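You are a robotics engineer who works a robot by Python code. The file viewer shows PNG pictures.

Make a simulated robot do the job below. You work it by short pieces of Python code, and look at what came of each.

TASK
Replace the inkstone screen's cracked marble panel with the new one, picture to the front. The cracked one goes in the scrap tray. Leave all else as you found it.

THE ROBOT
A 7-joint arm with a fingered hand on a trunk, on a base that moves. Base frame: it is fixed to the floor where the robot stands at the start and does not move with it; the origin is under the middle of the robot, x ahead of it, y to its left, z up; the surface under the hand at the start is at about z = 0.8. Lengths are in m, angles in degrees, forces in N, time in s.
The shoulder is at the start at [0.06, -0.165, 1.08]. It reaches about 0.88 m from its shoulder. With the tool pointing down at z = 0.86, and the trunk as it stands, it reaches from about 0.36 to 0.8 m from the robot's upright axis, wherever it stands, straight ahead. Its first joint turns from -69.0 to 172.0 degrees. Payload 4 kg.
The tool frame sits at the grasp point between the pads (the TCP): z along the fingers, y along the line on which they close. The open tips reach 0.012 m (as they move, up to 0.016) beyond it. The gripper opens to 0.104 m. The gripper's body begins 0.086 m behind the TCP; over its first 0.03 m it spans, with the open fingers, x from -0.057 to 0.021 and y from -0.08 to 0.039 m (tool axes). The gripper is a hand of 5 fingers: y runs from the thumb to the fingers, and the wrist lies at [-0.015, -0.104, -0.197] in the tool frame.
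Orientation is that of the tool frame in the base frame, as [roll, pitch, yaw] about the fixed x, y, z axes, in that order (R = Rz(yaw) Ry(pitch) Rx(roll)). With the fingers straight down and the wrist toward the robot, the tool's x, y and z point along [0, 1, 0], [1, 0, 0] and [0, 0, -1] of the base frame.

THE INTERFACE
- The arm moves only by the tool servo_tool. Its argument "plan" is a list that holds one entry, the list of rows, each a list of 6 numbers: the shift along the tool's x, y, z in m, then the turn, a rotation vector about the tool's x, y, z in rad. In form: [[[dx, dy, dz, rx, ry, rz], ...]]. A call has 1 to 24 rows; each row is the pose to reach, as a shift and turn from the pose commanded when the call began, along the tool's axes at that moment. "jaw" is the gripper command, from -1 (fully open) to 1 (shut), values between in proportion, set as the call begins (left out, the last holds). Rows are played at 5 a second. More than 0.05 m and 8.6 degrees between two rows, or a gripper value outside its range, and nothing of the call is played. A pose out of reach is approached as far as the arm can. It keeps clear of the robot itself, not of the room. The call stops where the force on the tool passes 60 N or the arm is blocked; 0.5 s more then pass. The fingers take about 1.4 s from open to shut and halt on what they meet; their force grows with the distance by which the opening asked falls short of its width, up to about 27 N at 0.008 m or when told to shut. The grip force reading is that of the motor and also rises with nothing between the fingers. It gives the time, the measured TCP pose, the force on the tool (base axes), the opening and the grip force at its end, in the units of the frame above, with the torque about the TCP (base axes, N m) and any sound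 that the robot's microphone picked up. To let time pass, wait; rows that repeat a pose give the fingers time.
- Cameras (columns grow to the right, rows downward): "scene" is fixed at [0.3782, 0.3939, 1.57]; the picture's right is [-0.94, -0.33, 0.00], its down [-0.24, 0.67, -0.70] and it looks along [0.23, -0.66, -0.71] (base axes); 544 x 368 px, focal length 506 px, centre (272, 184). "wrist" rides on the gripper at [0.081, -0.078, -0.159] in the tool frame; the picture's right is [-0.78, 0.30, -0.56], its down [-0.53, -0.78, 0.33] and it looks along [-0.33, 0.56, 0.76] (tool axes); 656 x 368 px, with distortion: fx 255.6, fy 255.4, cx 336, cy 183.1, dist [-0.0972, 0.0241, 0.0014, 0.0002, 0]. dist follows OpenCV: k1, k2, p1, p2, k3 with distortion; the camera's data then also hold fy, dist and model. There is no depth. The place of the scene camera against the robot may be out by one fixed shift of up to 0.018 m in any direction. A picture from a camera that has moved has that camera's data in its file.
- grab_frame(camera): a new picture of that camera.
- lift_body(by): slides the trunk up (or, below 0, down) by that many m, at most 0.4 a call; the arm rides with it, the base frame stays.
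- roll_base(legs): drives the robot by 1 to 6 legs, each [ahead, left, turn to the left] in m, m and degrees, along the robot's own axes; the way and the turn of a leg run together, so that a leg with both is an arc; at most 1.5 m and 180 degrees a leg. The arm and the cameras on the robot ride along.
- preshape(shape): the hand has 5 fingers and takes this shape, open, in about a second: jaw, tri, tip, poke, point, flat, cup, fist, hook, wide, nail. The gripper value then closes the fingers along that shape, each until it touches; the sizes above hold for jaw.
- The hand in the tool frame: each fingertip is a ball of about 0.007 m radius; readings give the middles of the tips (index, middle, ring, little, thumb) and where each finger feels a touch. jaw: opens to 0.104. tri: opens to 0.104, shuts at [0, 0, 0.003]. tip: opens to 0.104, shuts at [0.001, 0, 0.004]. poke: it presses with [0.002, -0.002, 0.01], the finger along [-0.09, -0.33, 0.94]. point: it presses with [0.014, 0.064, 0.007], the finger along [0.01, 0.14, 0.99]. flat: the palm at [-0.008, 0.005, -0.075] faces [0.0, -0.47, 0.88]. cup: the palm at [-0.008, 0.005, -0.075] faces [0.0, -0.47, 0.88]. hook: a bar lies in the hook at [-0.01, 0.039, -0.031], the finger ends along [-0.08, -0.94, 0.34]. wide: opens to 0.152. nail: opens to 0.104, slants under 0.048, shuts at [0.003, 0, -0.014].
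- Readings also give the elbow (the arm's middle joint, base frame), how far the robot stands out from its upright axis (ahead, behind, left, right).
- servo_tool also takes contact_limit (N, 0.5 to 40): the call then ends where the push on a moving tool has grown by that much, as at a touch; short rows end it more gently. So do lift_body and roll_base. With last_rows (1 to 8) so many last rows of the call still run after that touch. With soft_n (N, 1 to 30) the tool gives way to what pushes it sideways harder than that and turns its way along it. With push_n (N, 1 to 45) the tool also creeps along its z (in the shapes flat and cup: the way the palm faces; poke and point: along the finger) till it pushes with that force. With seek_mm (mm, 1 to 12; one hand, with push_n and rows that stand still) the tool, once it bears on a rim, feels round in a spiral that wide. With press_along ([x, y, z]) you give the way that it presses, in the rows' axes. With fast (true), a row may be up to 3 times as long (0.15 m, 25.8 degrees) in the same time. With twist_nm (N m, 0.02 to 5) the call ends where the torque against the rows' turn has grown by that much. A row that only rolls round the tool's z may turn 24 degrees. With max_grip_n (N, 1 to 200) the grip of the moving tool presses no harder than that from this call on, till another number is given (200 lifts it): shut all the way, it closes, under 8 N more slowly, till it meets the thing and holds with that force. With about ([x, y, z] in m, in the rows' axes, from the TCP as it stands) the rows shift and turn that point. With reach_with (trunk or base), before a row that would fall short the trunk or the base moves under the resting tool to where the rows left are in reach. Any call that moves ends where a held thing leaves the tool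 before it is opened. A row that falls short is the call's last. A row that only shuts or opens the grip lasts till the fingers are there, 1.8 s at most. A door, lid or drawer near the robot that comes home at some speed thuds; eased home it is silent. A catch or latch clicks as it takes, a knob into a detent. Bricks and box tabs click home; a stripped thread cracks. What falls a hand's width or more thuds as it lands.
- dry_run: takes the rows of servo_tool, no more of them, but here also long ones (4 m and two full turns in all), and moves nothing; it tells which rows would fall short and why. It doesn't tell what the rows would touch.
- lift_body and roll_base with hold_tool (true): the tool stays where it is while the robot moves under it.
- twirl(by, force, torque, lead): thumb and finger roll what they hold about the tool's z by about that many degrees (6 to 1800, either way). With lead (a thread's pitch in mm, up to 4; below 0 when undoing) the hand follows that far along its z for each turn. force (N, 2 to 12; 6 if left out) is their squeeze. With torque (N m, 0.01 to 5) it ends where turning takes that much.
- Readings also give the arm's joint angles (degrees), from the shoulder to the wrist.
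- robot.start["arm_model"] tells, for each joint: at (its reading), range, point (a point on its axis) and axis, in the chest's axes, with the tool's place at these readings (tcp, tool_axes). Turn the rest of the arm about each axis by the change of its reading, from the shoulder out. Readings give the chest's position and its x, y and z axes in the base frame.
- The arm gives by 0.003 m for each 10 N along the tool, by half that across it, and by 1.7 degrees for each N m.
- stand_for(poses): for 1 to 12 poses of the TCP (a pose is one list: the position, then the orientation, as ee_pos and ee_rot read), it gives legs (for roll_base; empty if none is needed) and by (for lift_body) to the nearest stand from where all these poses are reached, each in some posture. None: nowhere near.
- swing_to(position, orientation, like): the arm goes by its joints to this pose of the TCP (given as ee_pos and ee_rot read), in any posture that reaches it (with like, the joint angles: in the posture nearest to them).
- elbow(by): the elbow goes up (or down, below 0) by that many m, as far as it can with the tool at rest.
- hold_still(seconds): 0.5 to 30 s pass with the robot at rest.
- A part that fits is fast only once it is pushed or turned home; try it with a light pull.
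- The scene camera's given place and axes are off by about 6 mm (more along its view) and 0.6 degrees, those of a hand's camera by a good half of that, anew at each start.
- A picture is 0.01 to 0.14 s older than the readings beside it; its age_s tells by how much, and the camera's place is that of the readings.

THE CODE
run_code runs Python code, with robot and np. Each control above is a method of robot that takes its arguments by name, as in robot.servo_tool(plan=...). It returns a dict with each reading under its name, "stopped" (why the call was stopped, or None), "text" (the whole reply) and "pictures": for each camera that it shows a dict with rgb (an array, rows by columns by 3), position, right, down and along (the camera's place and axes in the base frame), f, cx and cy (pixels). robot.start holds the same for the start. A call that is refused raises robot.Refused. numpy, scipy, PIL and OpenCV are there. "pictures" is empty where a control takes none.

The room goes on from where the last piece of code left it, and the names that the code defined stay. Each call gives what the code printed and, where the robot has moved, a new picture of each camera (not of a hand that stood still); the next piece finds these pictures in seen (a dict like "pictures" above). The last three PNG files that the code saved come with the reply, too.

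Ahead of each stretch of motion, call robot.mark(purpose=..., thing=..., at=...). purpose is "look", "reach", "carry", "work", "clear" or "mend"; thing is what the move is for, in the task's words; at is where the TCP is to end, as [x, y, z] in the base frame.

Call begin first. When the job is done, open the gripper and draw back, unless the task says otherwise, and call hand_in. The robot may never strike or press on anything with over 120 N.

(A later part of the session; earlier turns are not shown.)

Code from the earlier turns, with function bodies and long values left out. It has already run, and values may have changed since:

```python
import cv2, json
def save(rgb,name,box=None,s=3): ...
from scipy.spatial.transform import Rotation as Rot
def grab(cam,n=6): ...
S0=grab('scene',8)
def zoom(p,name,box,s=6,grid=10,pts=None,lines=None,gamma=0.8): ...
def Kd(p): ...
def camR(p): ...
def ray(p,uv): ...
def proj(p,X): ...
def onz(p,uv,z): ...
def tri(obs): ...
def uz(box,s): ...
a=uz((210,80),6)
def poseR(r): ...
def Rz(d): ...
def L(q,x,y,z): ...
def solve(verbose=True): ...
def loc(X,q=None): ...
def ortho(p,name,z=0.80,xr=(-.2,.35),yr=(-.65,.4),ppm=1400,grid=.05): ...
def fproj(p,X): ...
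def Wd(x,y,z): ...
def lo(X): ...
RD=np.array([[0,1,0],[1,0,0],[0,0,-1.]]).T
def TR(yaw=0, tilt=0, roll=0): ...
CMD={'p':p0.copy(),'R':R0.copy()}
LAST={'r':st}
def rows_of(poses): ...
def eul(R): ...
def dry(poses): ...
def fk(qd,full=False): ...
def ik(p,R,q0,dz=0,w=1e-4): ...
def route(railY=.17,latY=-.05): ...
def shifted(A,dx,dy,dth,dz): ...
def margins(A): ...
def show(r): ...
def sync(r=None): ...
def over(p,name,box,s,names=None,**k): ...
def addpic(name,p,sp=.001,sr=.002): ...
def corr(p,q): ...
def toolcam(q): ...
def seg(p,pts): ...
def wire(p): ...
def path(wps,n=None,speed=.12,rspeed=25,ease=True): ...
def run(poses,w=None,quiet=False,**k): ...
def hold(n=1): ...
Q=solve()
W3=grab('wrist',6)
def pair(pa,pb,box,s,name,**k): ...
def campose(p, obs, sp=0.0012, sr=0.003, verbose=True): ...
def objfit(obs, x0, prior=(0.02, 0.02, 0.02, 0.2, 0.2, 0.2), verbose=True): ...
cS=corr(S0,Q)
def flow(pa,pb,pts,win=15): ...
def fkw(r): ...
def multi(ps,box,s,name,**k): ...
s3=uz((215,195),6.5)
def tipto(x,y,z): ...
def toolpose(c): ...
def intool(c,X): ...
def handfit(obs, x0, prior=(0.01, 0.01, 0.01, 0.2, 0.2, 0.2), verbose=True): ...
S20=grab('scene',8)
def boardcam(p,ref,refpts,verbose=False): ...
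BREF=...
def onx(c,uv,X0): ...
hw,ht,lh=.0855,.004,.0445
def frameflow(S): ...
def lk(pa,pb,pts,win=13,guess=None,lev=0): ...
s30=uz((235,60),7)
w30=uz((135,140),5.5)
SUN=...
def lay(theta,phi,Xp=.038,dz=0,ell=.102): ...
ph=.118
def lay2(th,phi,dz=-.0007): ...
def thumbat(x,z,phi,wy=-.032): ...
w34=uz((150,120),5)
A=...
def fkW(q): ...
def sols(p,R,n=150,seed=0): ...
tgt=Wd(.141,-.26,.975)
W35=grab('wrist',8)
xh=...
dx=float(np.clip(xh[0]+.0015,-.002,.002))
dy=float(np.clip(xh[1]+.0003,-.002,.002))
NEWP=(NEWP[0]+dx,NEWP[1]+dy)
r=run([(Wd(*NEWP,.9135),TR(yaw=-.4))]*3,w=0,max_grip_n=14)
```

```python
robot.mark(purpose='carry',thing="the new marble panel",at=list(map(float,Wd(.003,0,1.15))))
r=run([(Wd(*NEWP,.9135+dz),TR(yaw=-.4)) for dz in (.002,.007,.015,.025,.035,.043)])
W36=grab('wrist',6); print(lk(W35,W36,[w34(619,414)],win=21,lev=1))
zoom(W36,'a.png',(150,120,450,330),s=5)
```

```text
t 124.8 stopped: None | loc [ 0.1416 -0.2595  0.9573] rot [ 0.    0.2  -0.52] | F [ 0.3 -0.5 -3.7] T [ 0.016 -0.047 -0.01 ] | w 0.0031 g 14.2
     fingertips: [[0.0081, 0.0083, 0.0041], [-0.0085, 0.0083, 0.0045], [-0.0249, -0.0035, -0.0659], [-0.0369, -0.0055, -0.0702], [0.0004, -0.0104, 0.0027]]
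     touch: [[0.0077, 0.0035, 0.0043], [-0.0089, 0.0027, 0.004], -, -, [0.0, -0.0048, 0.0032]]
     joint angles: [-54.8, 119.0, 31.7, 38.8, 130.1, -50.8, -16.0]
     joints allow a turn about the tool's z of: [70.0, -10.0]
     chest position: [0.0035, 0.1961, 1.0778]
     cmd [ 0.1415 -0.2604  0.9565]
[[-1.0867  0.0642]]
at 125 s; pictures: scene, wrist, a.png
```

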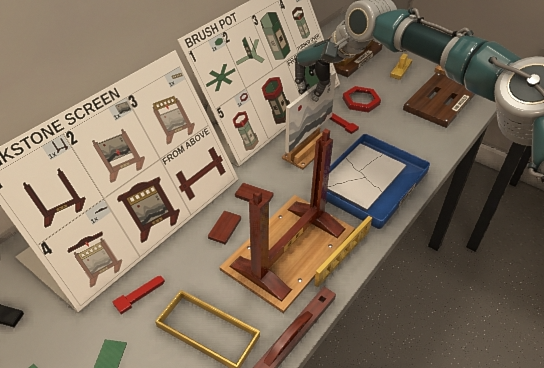

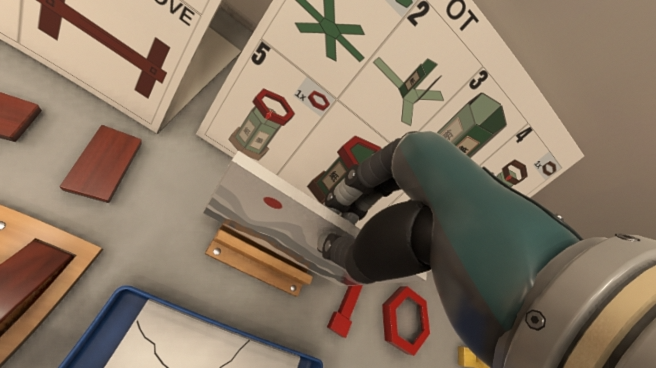

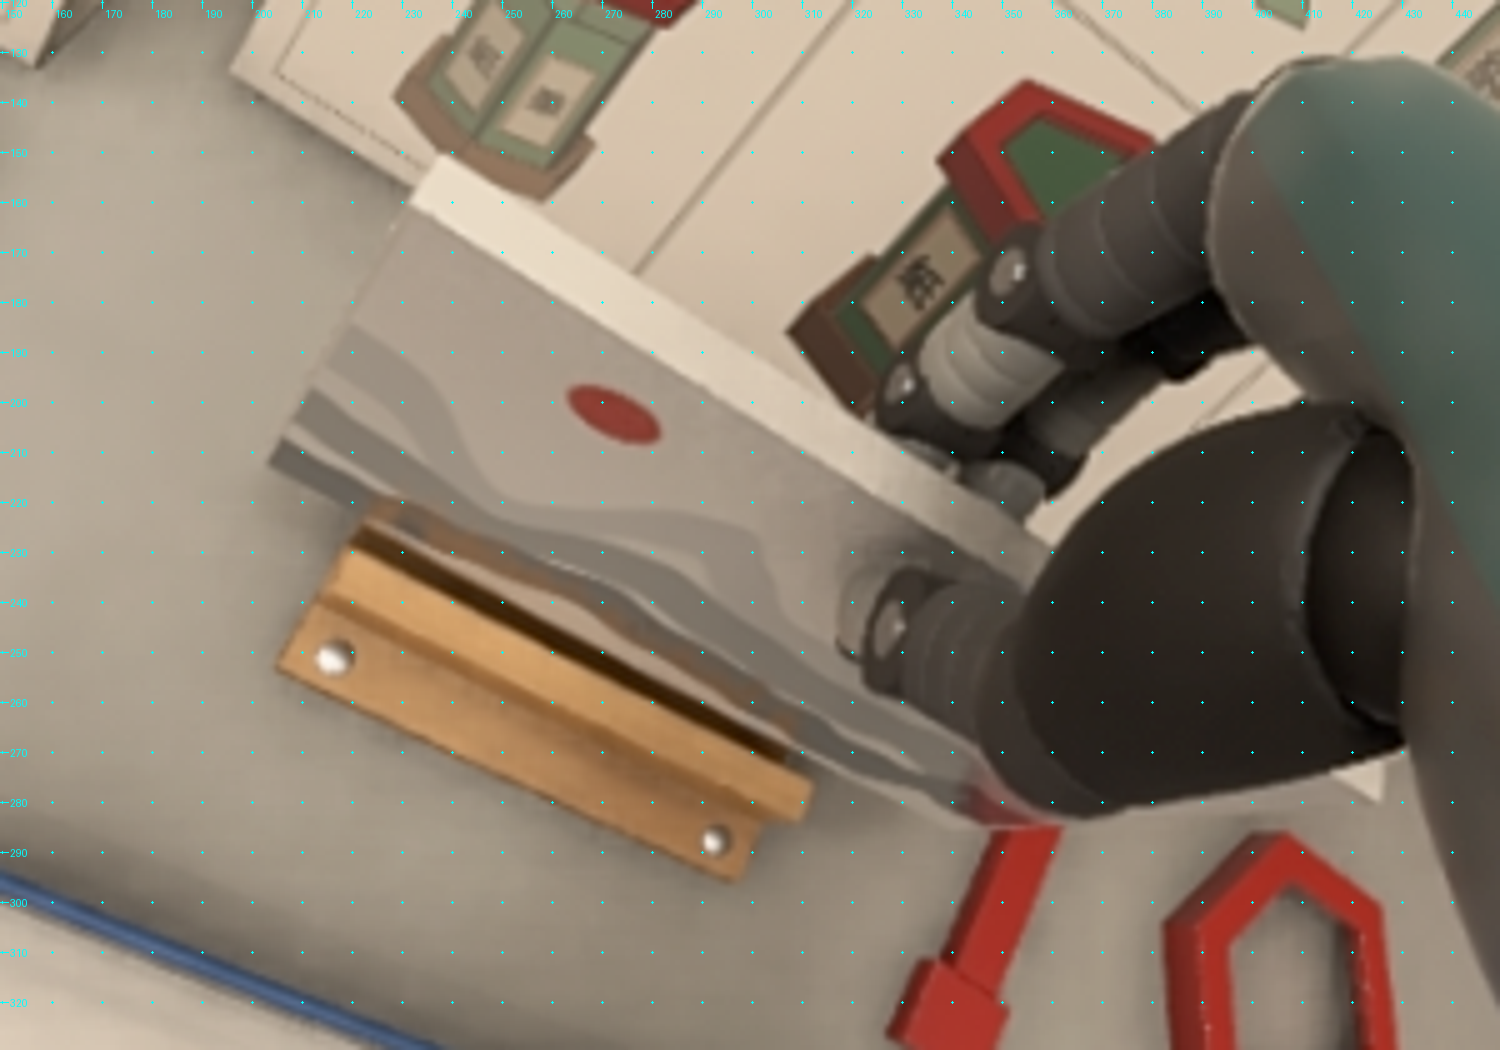

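```python
ps=path([(Wd(.128,-.245,1.04),TR()),(Wd(.09,-.17,1.13),TR()),(Wd(.04,-.06,1.165),TR()),(Wd(.008,-.006,1.16),TR()),(Wd(.0025,0,1.147),TR())],speed=.115)
t=robot.dry_run(plan=[rows_of(ps)])['text'].split('\n')[0]; print(len(ps),t)
if t.startswith('every'):
    r=run(ps)
    W37=grab('wrist',10); S37=grab('scene',10); r37=LAST['r']; print(lk(W36,W37,[w34(614,414)],win=21,lev=1),'elbow',lo(r['elbow']))
    zoom(W37,'a.png',(135,140,435,345),s=5.5)
    zoom(S37,'b.png',(235,60,365,240),s=7)
```

```text
23 every row is in reach
t 129.9 stopped: None | loc [0.0013 0.0012 1.1462] rot [ 0.    0.2  -0.12] | F [ 0.5  0.1 -4.2] T [ 0.028  0.01  -0.02 ] | w 0.0031 g 14.0
     fingertips: [[0.0081, 0.0083, 0.0041], [-0.0085, 0.0083, 0.0045], [-0.0249, -0.0035, -0.0659], [-0.0369, -0.0055, -0.0702], [0.0004, -0.0104, 0.0027]]
     touch: [[0.0081, 0.0028, 0.004], [-0.009, 0.0027, 0.004], -, -, [-0.0002, -0.005, 0.0025]]
     joint angles: [-8.4, 133.6, 18.2, 91.1, 112.2, -63.1, 36.2]
     joints allow a turn about the tool's z of: [90.0, -110.0]
     chest position: [0.0018, 0.1965, 1.0768]
     cmd [0.0025 0.     1.147 ]
[[-0.1098 -0.1846]] elbow [-0.3851 -0.1638  1.3109]
at 130 s; pictures: scene, wrist, a.png, b.png
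```

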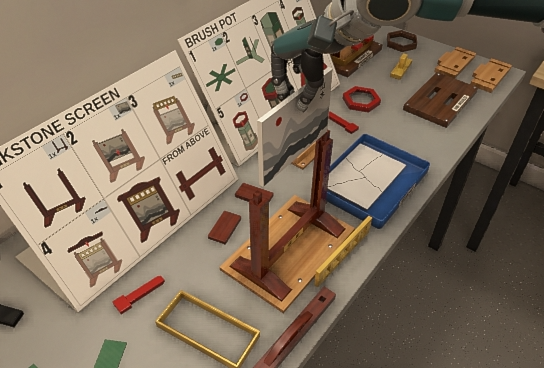

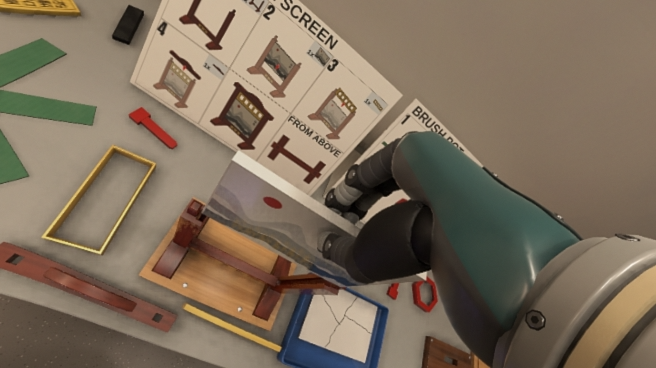

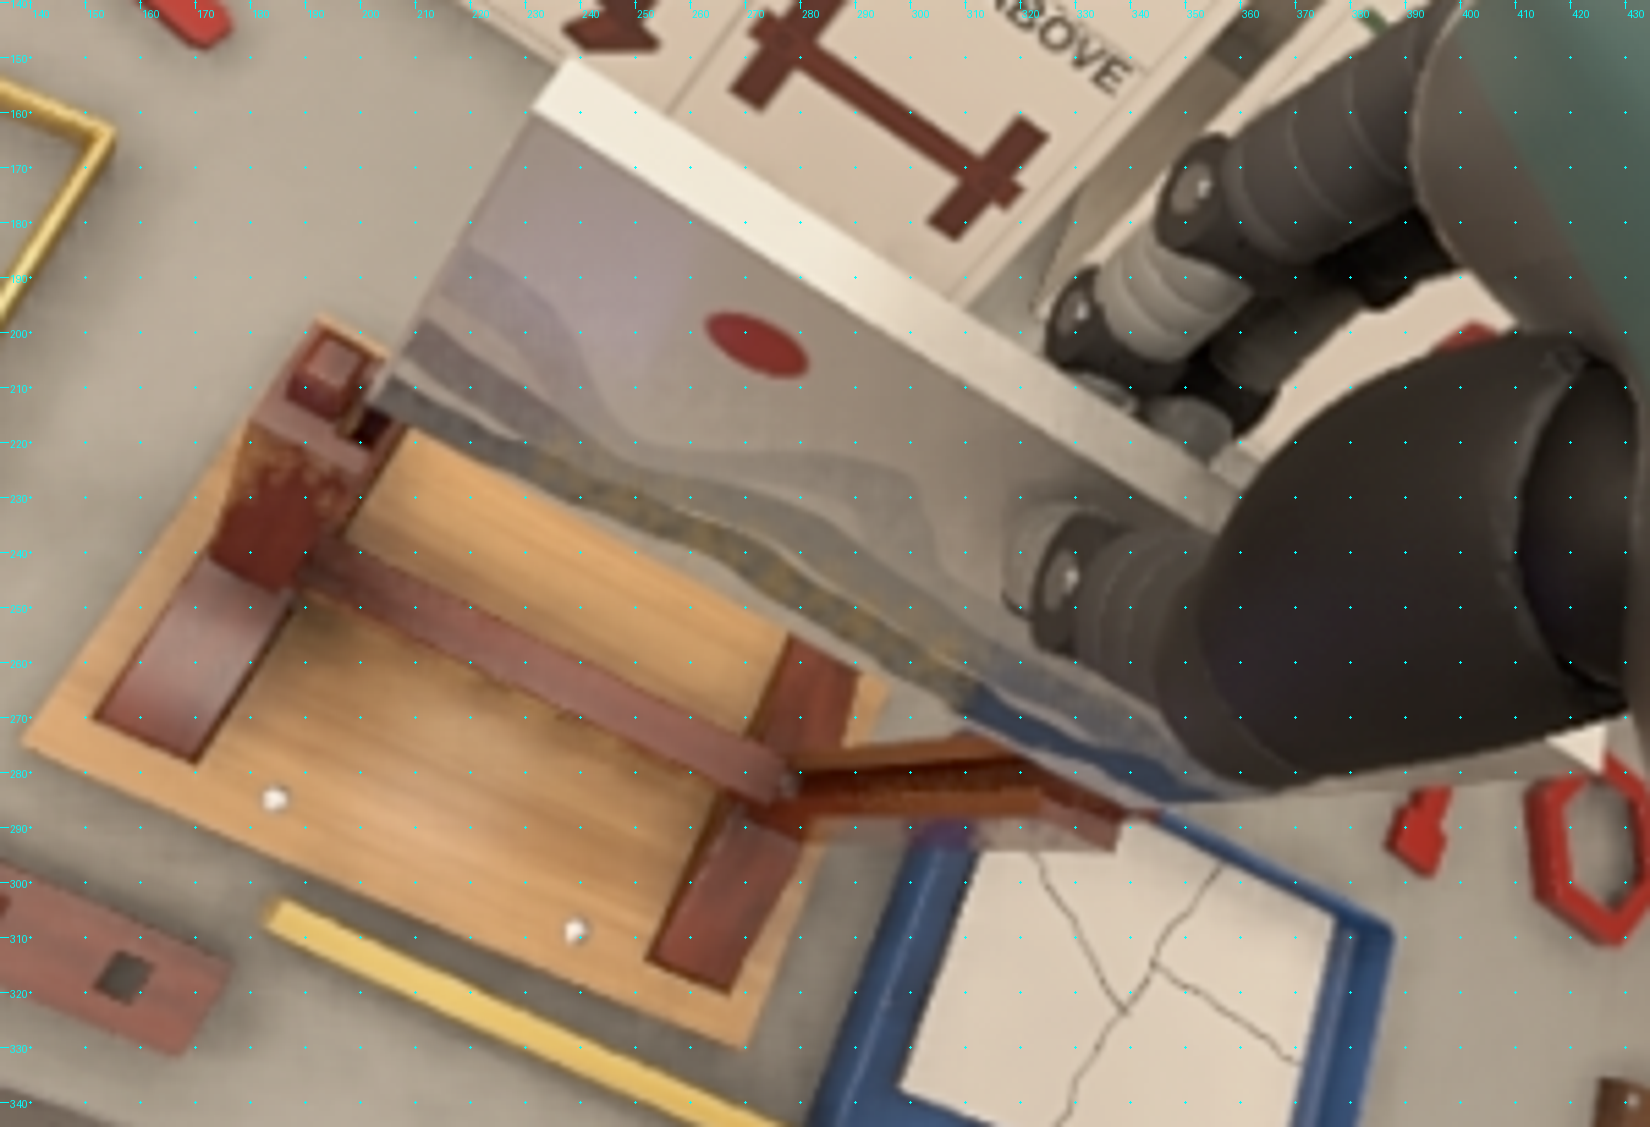

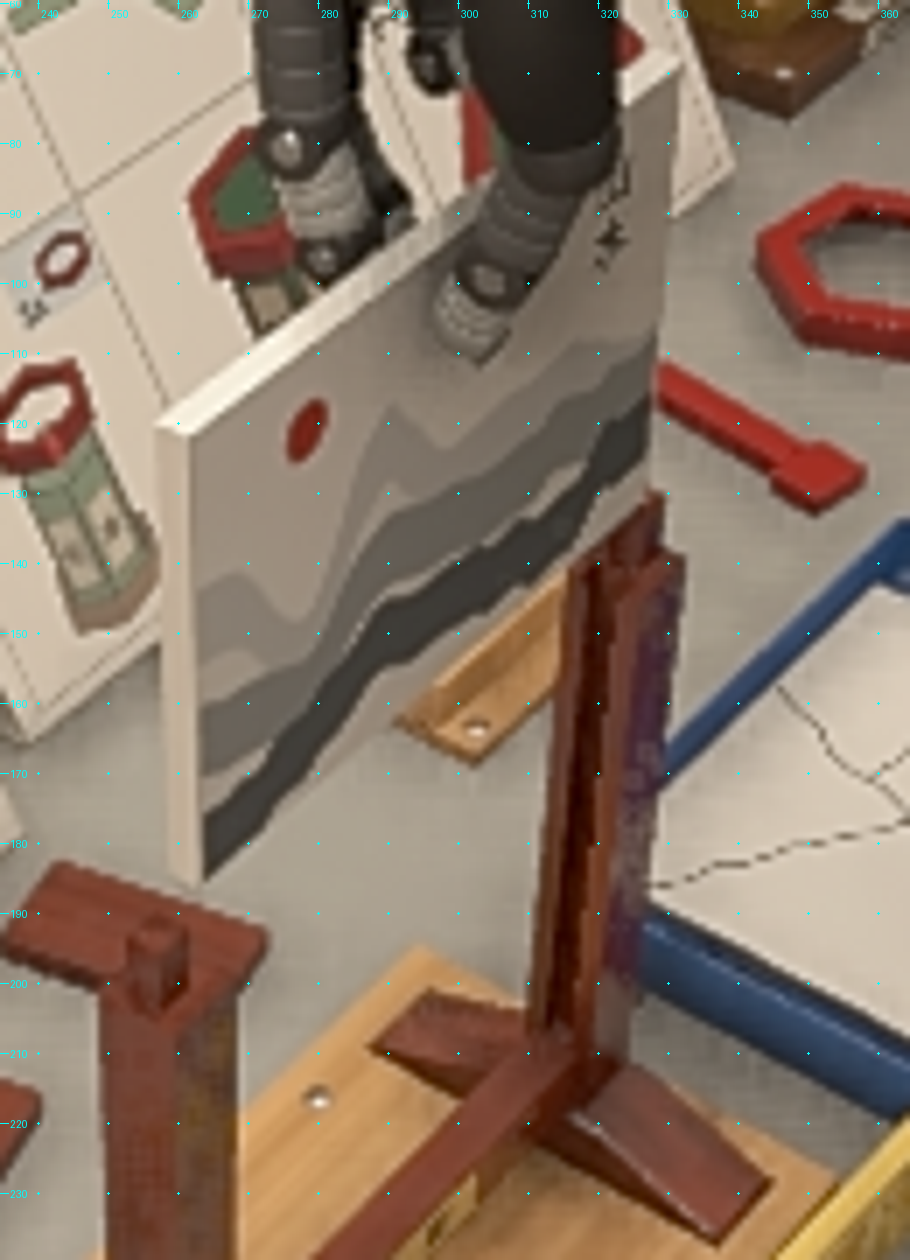

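```python
cW37=boardcam(W37,W3,BREF,True)
def plines(c,x,segs):
    R_=Rot.from_rotvec(x[3:]).as_matrix()
    return [[tuple(u) for u in proj(c,[L(Q,*(x[:3]+R_@(np.array(a_)+(np.array(b_)-np.array(a_))*t))) for t in np.linspace(0,1,6)])] for a_,b_ in segs]
PSEG=[((-ht,hw,0),(-ht,-hw,0)),((ht,hw,0),(ht,-hw,0)),((-ht,hw,0),(ht,hw,0)),((-ht,hw,0),(-ht,hw,-ph)),((-ht,-hw,0),(-ht,-hw,-ph)),((-ht,hw,-ph),(-ht,-hw,-ph)),((ht,hw,0),(ht,hw,-ph)),((ht,hw,-ph),(-ht,hw,-ph))]
xp=objfit([(cW37,(ht,hw,0),w30(566,60),.4),(cW37,(-ht,hw,0),w30(532,107),.4),(cW37,(-ht,hw,-ph),w30(368,404),.5),(cW37,SUN,w30(757,345),.4),(cW37,(-ht,-hw,0),w30(1603,771),.5),(cW37,(-ht,-hw,-ph),w30(1130,806),1.),
     (cS,(ht,hw,0),s30(155,424),.5),(cS,(-ht,hw,0),s30(188,437),.5),(cS,(-ht,hw,-ph),s30(202,884),.5),(cS,(ht,hw,-ph),s30(168,868),.7),(cS,SUN,s30(307,431),.4),(cS,(-ht,-hw,0),s30(683,62),.6),(cS,(-ht,-hw,-ph),s30(648,490),.8)],[0,0,1.16,0,0,0])
def corners(x,hh=ph,w_=hw):
    for m in [(0,w_,-hh),(0,-w_,-hh)]: print('  bottom corner (mid-thickness)',(x[:3]+Rot.from_rotvec(x[3:]).as_matrix()@m).round(4))
corners(xp)
zoom(W37,'a.png',(172,190,217,235),s=22,grid=0,gamma=.6)
zoom(W37,'b.png',(305,262,365,302),s=20,grid=0,gamma=.6)
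multi([S20,S37],(244,178,274,212),22,'c.png',grid=0,gamma=.6)
```

```text
cam shift [-0.0006 -0.0004 -0.0014  0.0002  0.0014  0.0015] res [ 0.   0.3  0.3  0.4 -0.4 -0.5  0.4 -0.1 -0.4  0.   0.2 -0.  -0.2  0.1]
pos [0.0001 0.0009 1.1623] ± [0.0002 0.0001 0.0003] rot [-0.04  1.08  0.08] ± [0.15 0.19 0.15] 
 res [ 1.3 -2.2 -0.8  1.  -1.3 -2.1  1.8 -0.2  1.   0.1  1.6 -0.2  1.   1.6  1.1  2.3  0.1  2.5  1.   1.8  1.   0.9  1.  -0.8  0.   0.5]
  bottom corner (mid-thickness) [-0.0023  0.0863  1.0442]
  bottom corner (mid-thickness) [-0.002  -0.0847  1.0444]
at 130 s; pictures: a.png, b.png, c.png
```

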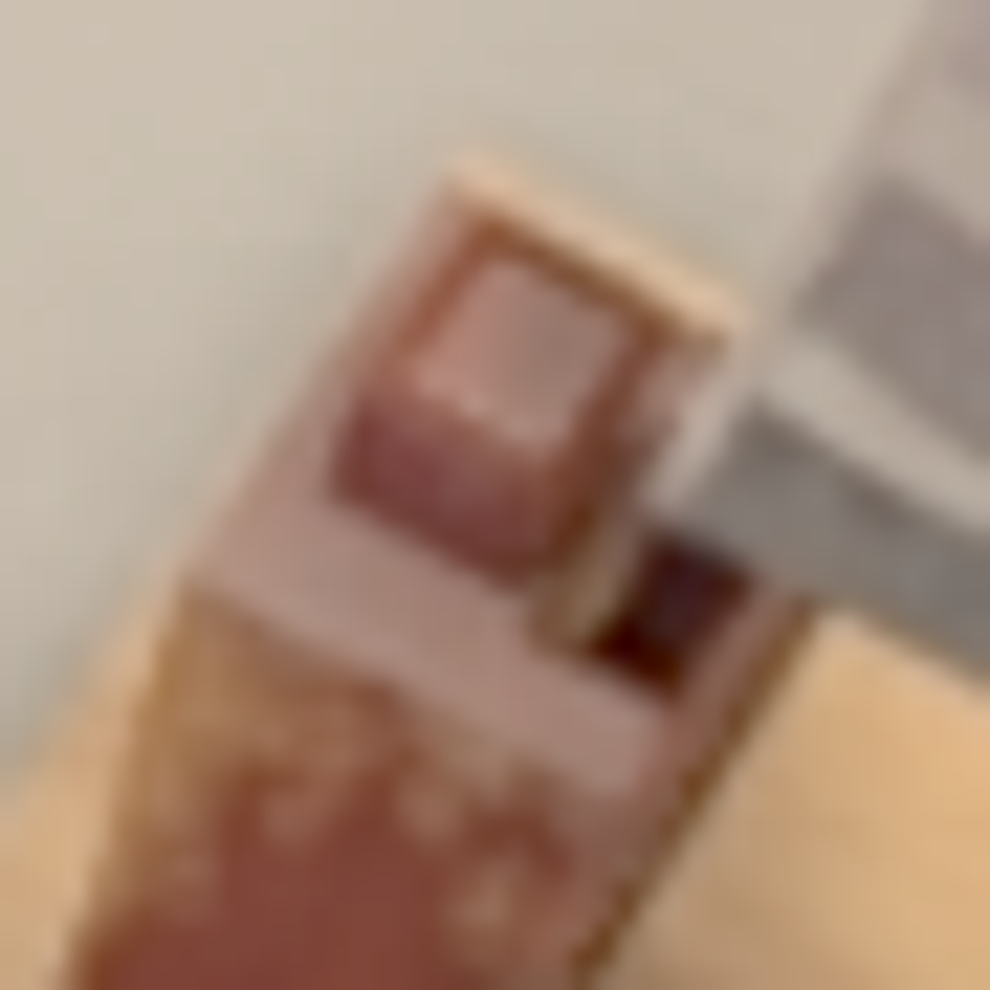

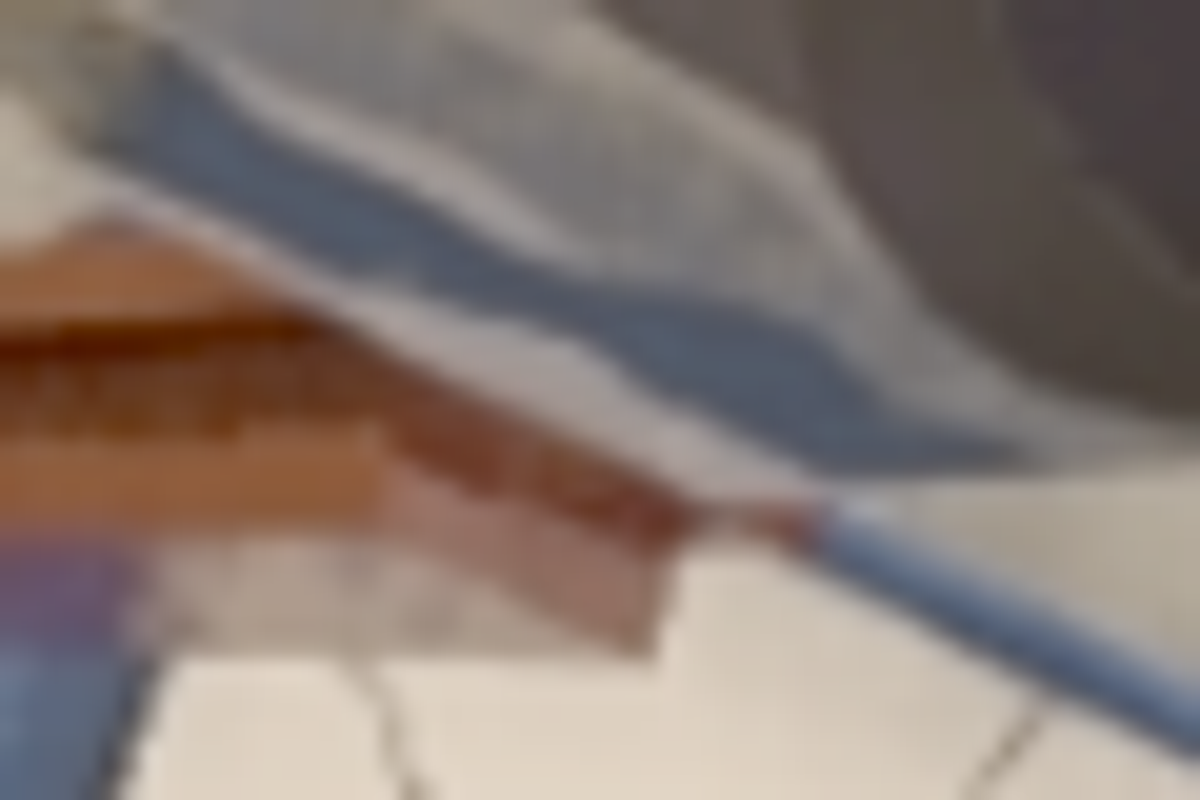

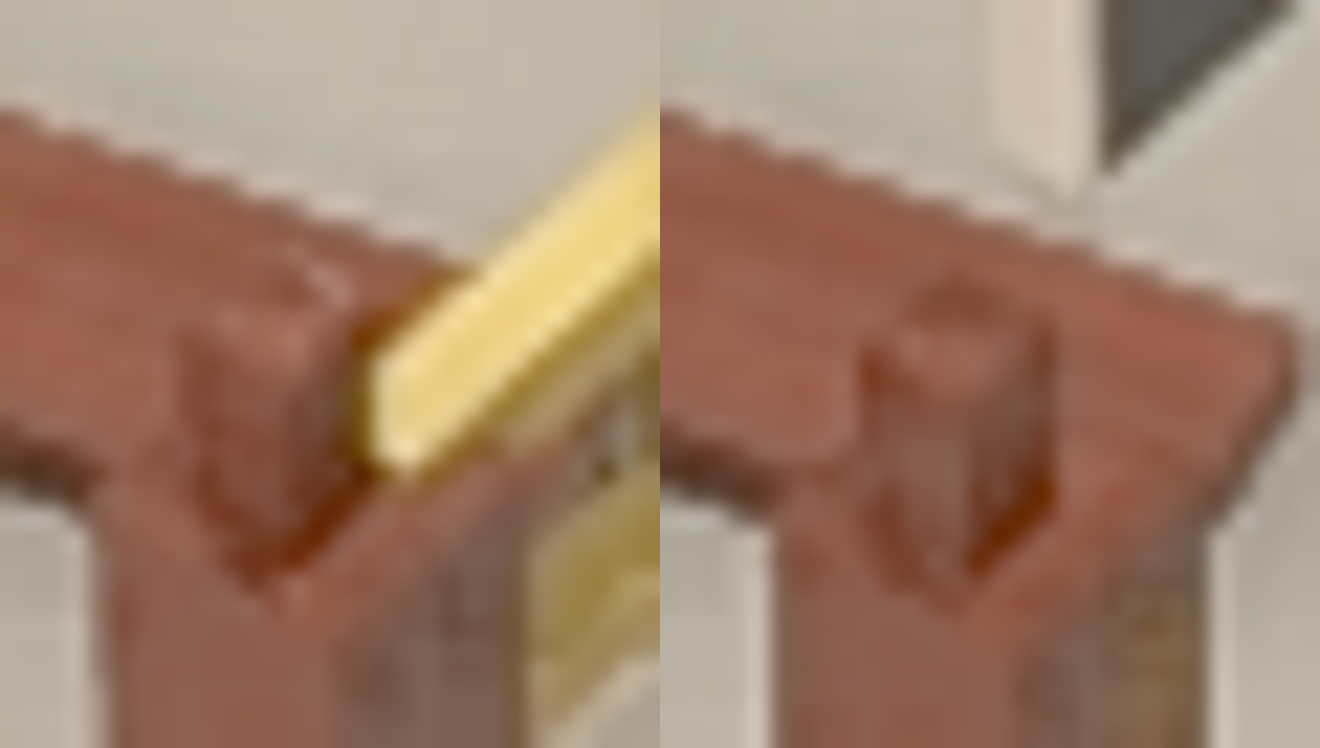

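```python
za=uz((172,190),22); zb=uz((305,262),20); ZP=1.0165
for n,u in dict(Lfo=za(180,575),Lfi=za(625,795),LgF=za(660,705),LgFb=za(535,628),Rfo=zb(652,660),Rfi=zb(378,530),RgF=zb(383,435),Rbi=zb(110,215)).items(): print(n,loc(onz(cW37,u,ZP)))
print('tenon top',loc(onz(cW37,za(520,350),Q['zt'])))
for n,u in dict(BL=za(655,515),BR=zb(690,503)).items(): print(n,loc(onz(cW37,u,1.0443)))
# the frame's shift since the first picture, by the scene camera
ptsS=[s3(302,541),a(620,1000)]
for nm,u,X in (('left post',(249.3,225),(.0106,.1011,.95)),('left post r',(267.5,225),(-.0106,.08,.95)),('right post',(329,165),(-.0106,-.1011,.96))):
    def edge(S,u):
        gimg=cv2.cvtColor(S['rgb'],cv2.COLOR_RGB2LAB)[...,0].astype(float); out=[]
        for v in range(int(u[1])-4,int(u[1])+5):
            i=int(round(u[0])); gr=np.abs(np.diff(gimg[v,i-3:i+4])); k=gr>gr.max()*.35; out.append((np.arange(6)[k]*gr[k]).sum()/gr[k].sum()+i-2.5)
        return np.mean(out)
    J=(proj(cS,L(Q,X[0]+.001,X[1],X[2]))-proj(cS,L(Q,*X)))[0],(proj(cS,L(Q,X[0],X[1]+.001,X[2]))-proj(cS,L(Q,*X)))[0]
    print(nm,[round(edge(S,u),2) for S in (S0,S20,S37)],'px/mm',J)
p,R=toolpose(cW37); print('tool by vision',loc(p),Rot.from_matrix(Rz(-Q['psi'])@R@RD.T).as_rotvec(degrees=True).round(2))
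```

```text
Lfo [-0.0121  0.1016  1.0165]
Lfi [-0.0114  0.0801  1.0165]
LgF [-0.007   0.0809  1.0165]
LgFb [-0.0066  0.0875  1.0165]
Rfo [-0.0106 -0.1001  1.0165]
Rfi [-0.0107 -0.0786  1.0165]
RgF [-0.0055 -0.0769  1.0165]
Rbi [-0.001  -0.0544  1.0165]
tenon top [-0.0006  0.0942  1.0341]
BL [-0.0068  0.0854  1.0443]
BR [-0.0081 -0.0818  1.0443]
left post [np.float64(249.14), np.float64(248.5), np.float64(249.4)] px/mm (array([-0.4798, -0.2965]), array([-0.3975,  0.3757]))
left post r [np.float64(268.19), np.float64(267.5), np.float64(268.32)] px/mm (array([-0.4878, -0.2946]), array([-0.3833,  0.3732]))
right post [np.float64(329.75), np.float64(329.59), np.float64(329.7)] px/mm (array([-0.466 , -0.2336]), array([-0.3046,  0.2944]))
tool by vision [0.0019 0.001  1.145 ] [-0.03  0.2  -0.04]
at 130 s; pictures: none, as the robot has not moved
```

```python
RI=TR(tilt=2.0,yaw=.3)
r=run(path([(Wd(.0026,-.0002,1.141),RI),(Wd(.0026,-.0002,1.1255),RI)],speed=.03,rspeed=6),contact_limit=2.5)
W38=grab('wrist',10); S38=grab('scene',10); r38=LAST['r']; print(lk(W37,W38,[w34(614,414)],win=21,lev=1))
cW38=boardcam(W38,W3,BREF,True)
zoom(W38,'a.png',(178,185,223,230),s=22,grid=0,gamma=.6)
zoom(W38,'b.png',(315,258,375,298),s=20,grid=0,gamma=.6)
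zoom(S38,'c.png',(240,110,340,215),s=11,grid=0,gamma=.7)
```

```text
t 132.1 stopped: None | loc [ 0.003  -0.0003  1.1246] rot [ 0.31 -1.7   0.38] | F [-1.1 -0.1 -4.6] T [-0.029  0.022  0.02 ] | w 0.0028 g 13.6
     fingertips: [[0.0081, 0.0083, 0.0041], [-0.0085, 0.0083, 0.0045], [-0.0249, -0.0035, -0.0659], [-0.0369, -0.0055, -0.0702], [0.0004, -0.0104, 0.0027]]
     touch: [[0.0081, 0.0034, 0.004], [-0.0086, 0.0033, 0.0041], -, -, [0.0005, -0.0042, 0.0036]]
     joint angles: [-7.2, 131.4, 16.0, 95.6, 108.1, -59.2, 39.2]
     joints allow a turn about the tool's z of: [100.0, -120.0]
     chest position: [0.0018, 0.1963, 1.0767]
     cmd [ 0.0026 -0.0002  1.1255]
[[-0.0431 -0.1536]]
cam shift [-0.0005  0.0004 -0.0011  0.0022  0.0012 -0.0002] res [-0.   0.2  0.3  0.4  0.3  0.3 -0.4 -0.6  0.2 -0.2 -0.5 -0.2  0.2 -0.1 -0.3  0.2]
at 132 s; pictures: scene, wrist, a.png, b.png, c.png
```

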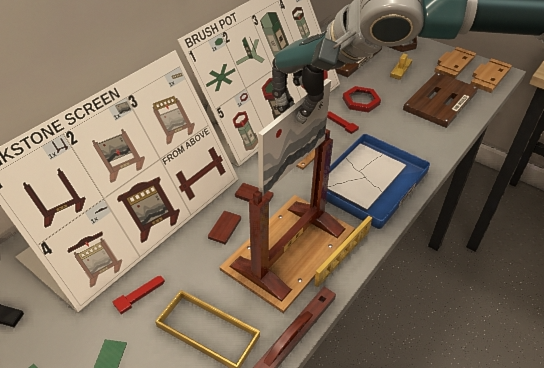

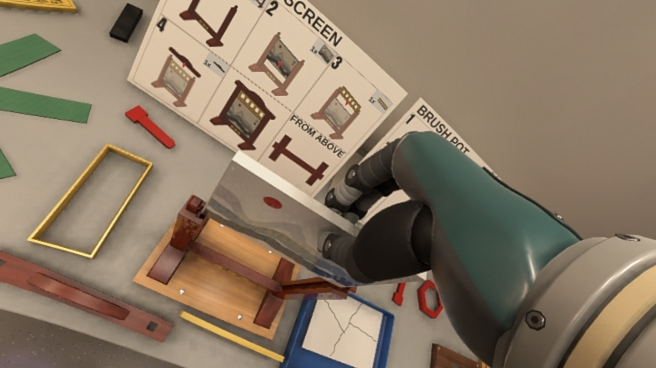

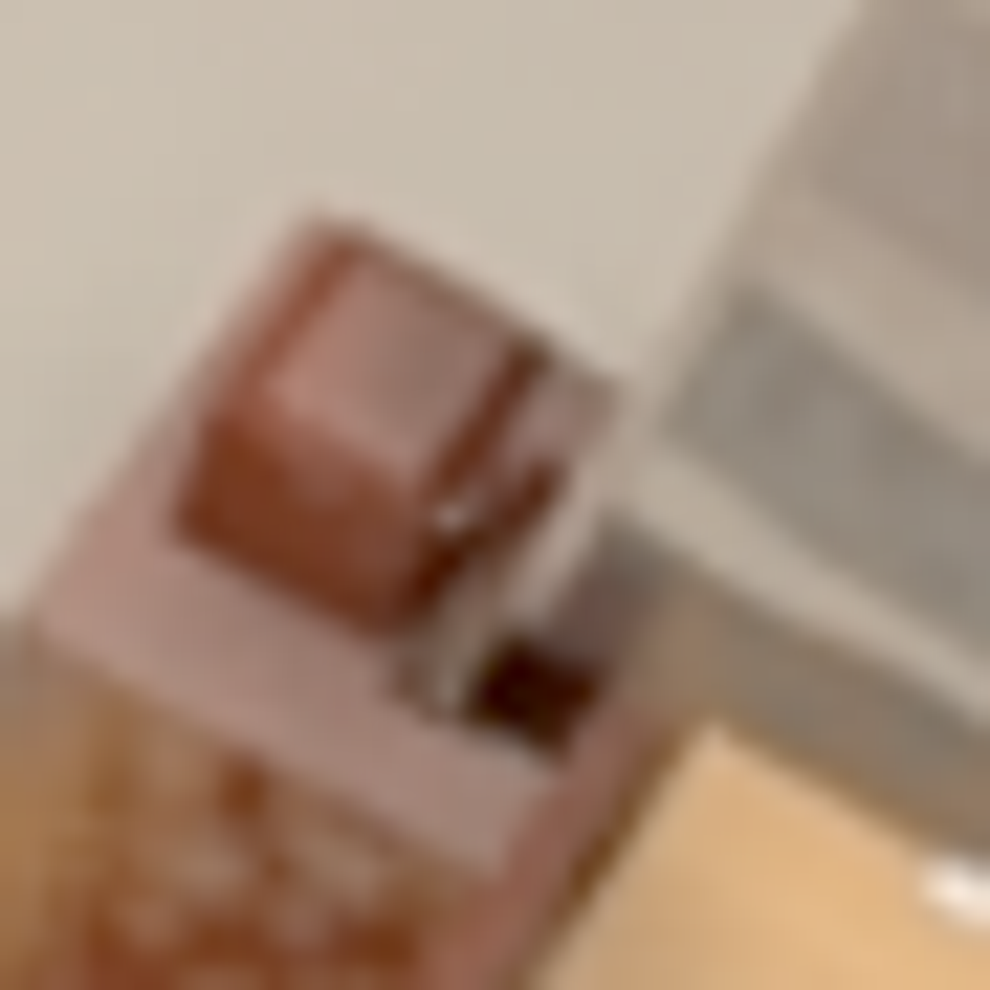

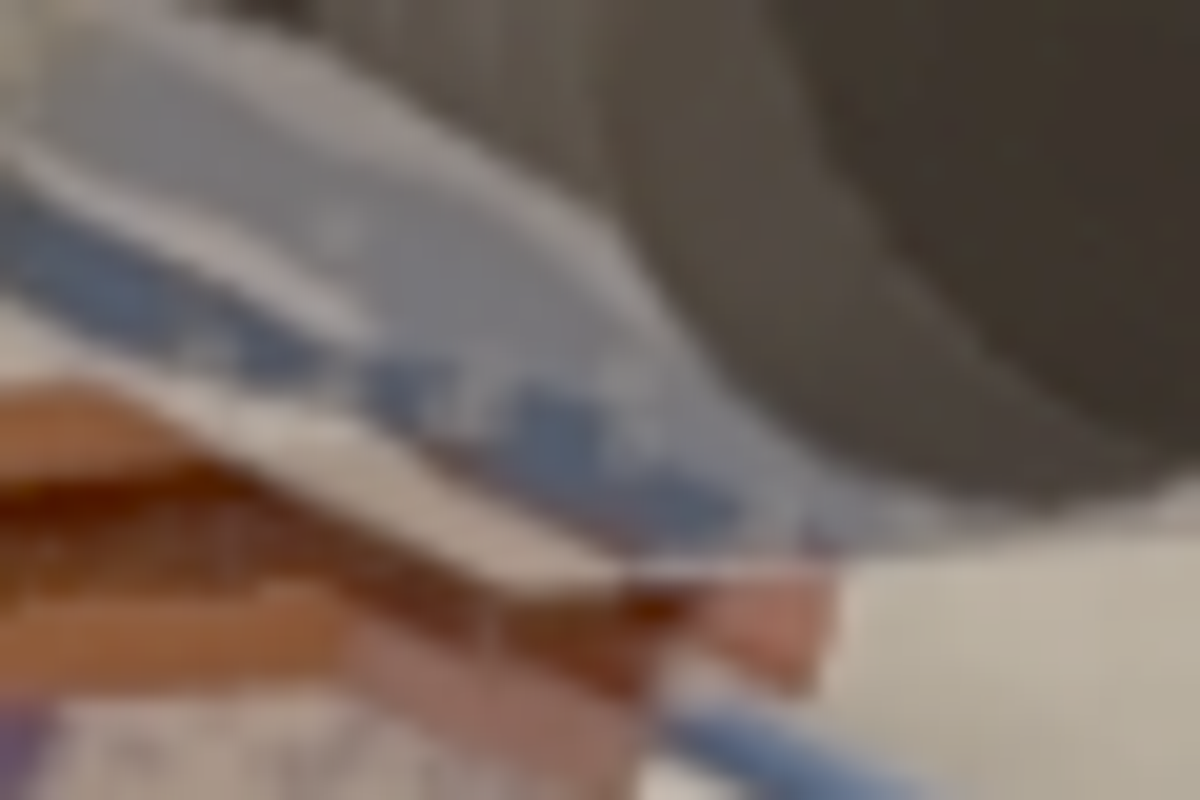

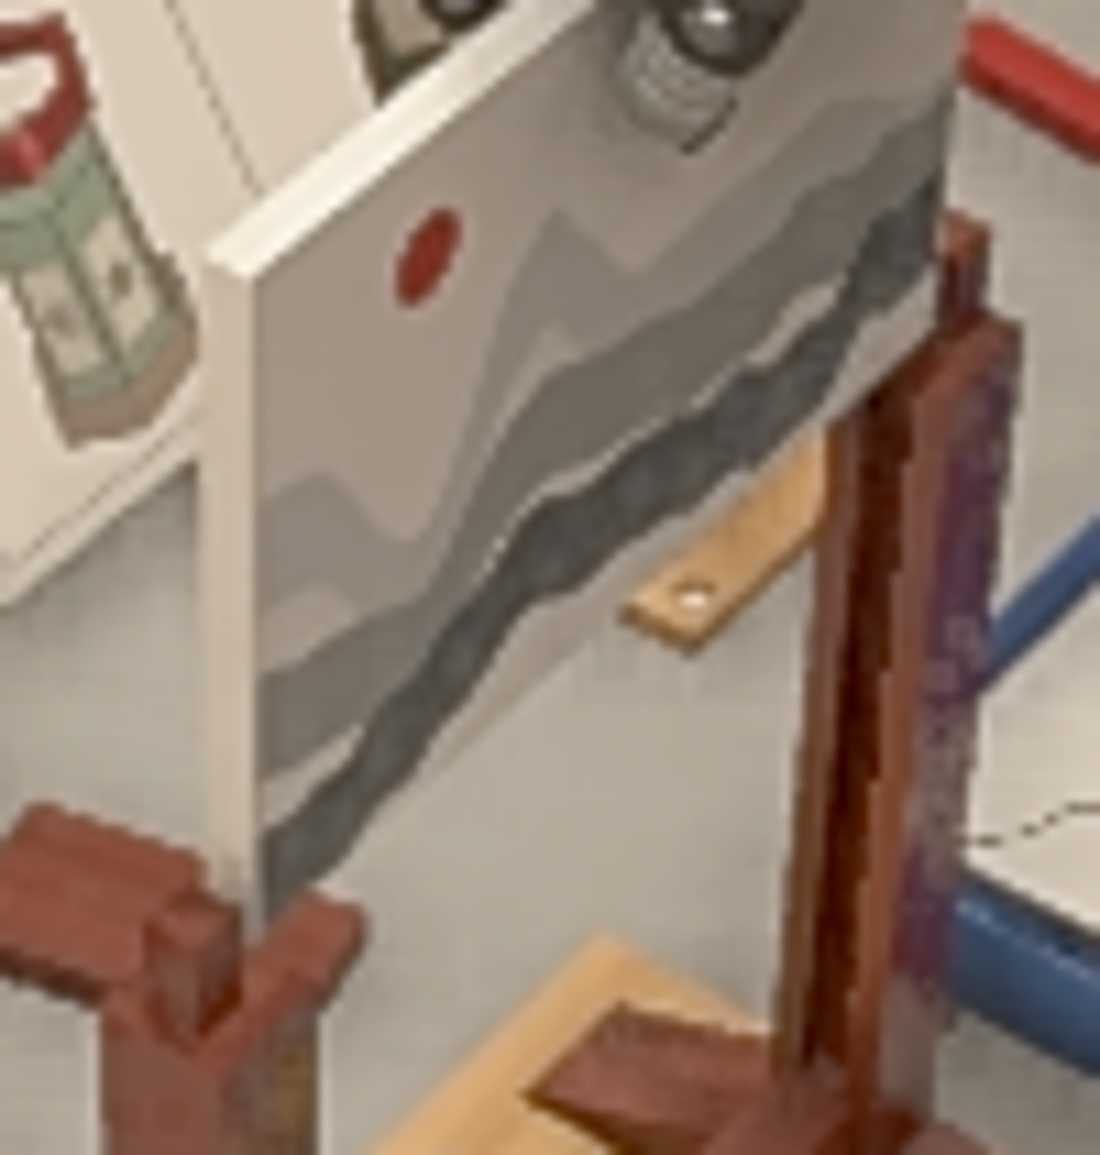

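```python
za=uz((178,185),22); zb=uz((315,258),20); zc=uz((240,110),11)
for n,u in dict(Lfo=za(25,620),Lfi=za(500,885),LgF=za(560,775),LgFb=za(385,680),Rfi=zb(335,690),RgF=zb(335,598),RgF2=zb(600,695)).items(): print(n,loc(onz(cW38,u,ZP)))
for z in (1.021,1.023):
    for n,u in dict(BL=za(505,615),BL2=za(710,725),BR=zb(500,597),BR2=zb(190,440)).items(): print(z,n,loc(onz(cW38,u,z)))
print('tri BL',loc(tri([(cW38,za(505,615)),(cS,zc(262,940))])[0]),'tri BR',loc(tri([(cW38,zb(500,597)),(cS,zc(933,335))])[0]),'tri Rfo',loc(tri([(cW37,uz((305,262),20)(652,660)),(cS,zc(1023,325))])[0]))
p,R=toolpose(cW38); print('tool by vision',loc(p),Rot.from_matrix(Rz(-Q['psi'])@R@RD.T).as_rotvec(degrees=True).round(2))
```

```text
Lfo [-0.0117  0.1013  1.0165]
Lfi [-0.0118  0.0793  1.0165]
LgF [-0.0065  0.0798  1.0165]
LgFb [-0.0065  0.088   1.0165]
Rfi [-0.0108 -0.0782  1.0165]
RgF [-0.0062 -0.0764  1.0165]
RgF2 [-0.0042 -0.0956  1.0165]
1.021 BL [-0.0029  0.0853  1.021 ]
1.021 BL2 [-0.0027  0.0757  1.021 ]
1.021 BR [-0.0031 -0.0842  1.021 ]
1.021 BR2 [-0.0033 -0.0618  1.021 ]
1.023 BL [-0.0035  0.0853  1.023 ]
1.023 BL2 [-0.0033  0.0758  1.023 ]
1.023 BR [-0.0037 -0.0829  1.023 ]
1.023 BR2 [-0.0039 -0.0607  1.023 ]
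tri BL [-0.0047  0.0851  1.0257] tri BR [-0.0035 -0.0835  1.0222] tri Rfo [-0.0107 -0.0991  1.0177]
tool by vision [ 0.0032 -0.0002  1.1231] [ 0.14 -1.56  0.52]
at 132 s; pictures: none, as the robot has not moved
```

```python
RI=TR(tilt=1.9,yaw=.55); IX,IY=.0016,0.0
ps=[(Wd(IX,IY,z),RI) for z in (1.1245,1.1225,1.120,1.1175,1.115,1.112,1.108,1.104)]
robot.mark(purpose='carry',thing="the new marble panel, into the screen's grooves",at=list(map(float,Wd(IX,IY,.957))))
r=run(ps,contact_limit=2.5)
W39=grab('wrist',6); S39=grab('scene',6); r39=LAST['r']; print(lk(W38,W39,[w34(614,414)],win=21,lev=1))
zoom(W39,'a.png',(135,140,435,345),s=5.5)
zoom(S39,'c.png',(240,110,340,215),s=9,grid=0,gamma=.7)
```

```text
t 134.0 stopped: None | loc [0.0014 0.0002 1.1024] rot [ 0.41 -1.7   0.38] | F [ 0.1  0.9 -4.4] T [ 0.006  0.013 -0.01 ] | w 0.0028 g 14.1
     fingertips: [[0.0081, 0.0083, 0.0041], [-0.0085, 0.0083, 0.0045], [-0.0249, -0.0035, -0.0659], [-0.0369, -0.0055, -0.0702], [0.0004, -0.0104, 0.0027]]
     touch: [[0.0076, 0.0021, 0.0042], [-0.0089, 0.0027, 0.0033], -, -, [0.0002, -0.0052, 0.0028]]
     joint angles: [-7.1, 130.3, 14.4, 98.5, 105.6, -57.0, 41.7]
     joints allow a turn about the tool's z of: [100.0, -120.0]
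     chest position: [0.0017, 0.1963, 1.0767]
     cmd [0.0016 0.     1.104 ]
[[-0.0549  0.0746]]
at 134 s; pictures: scene, wrist, a.png, c.png
```

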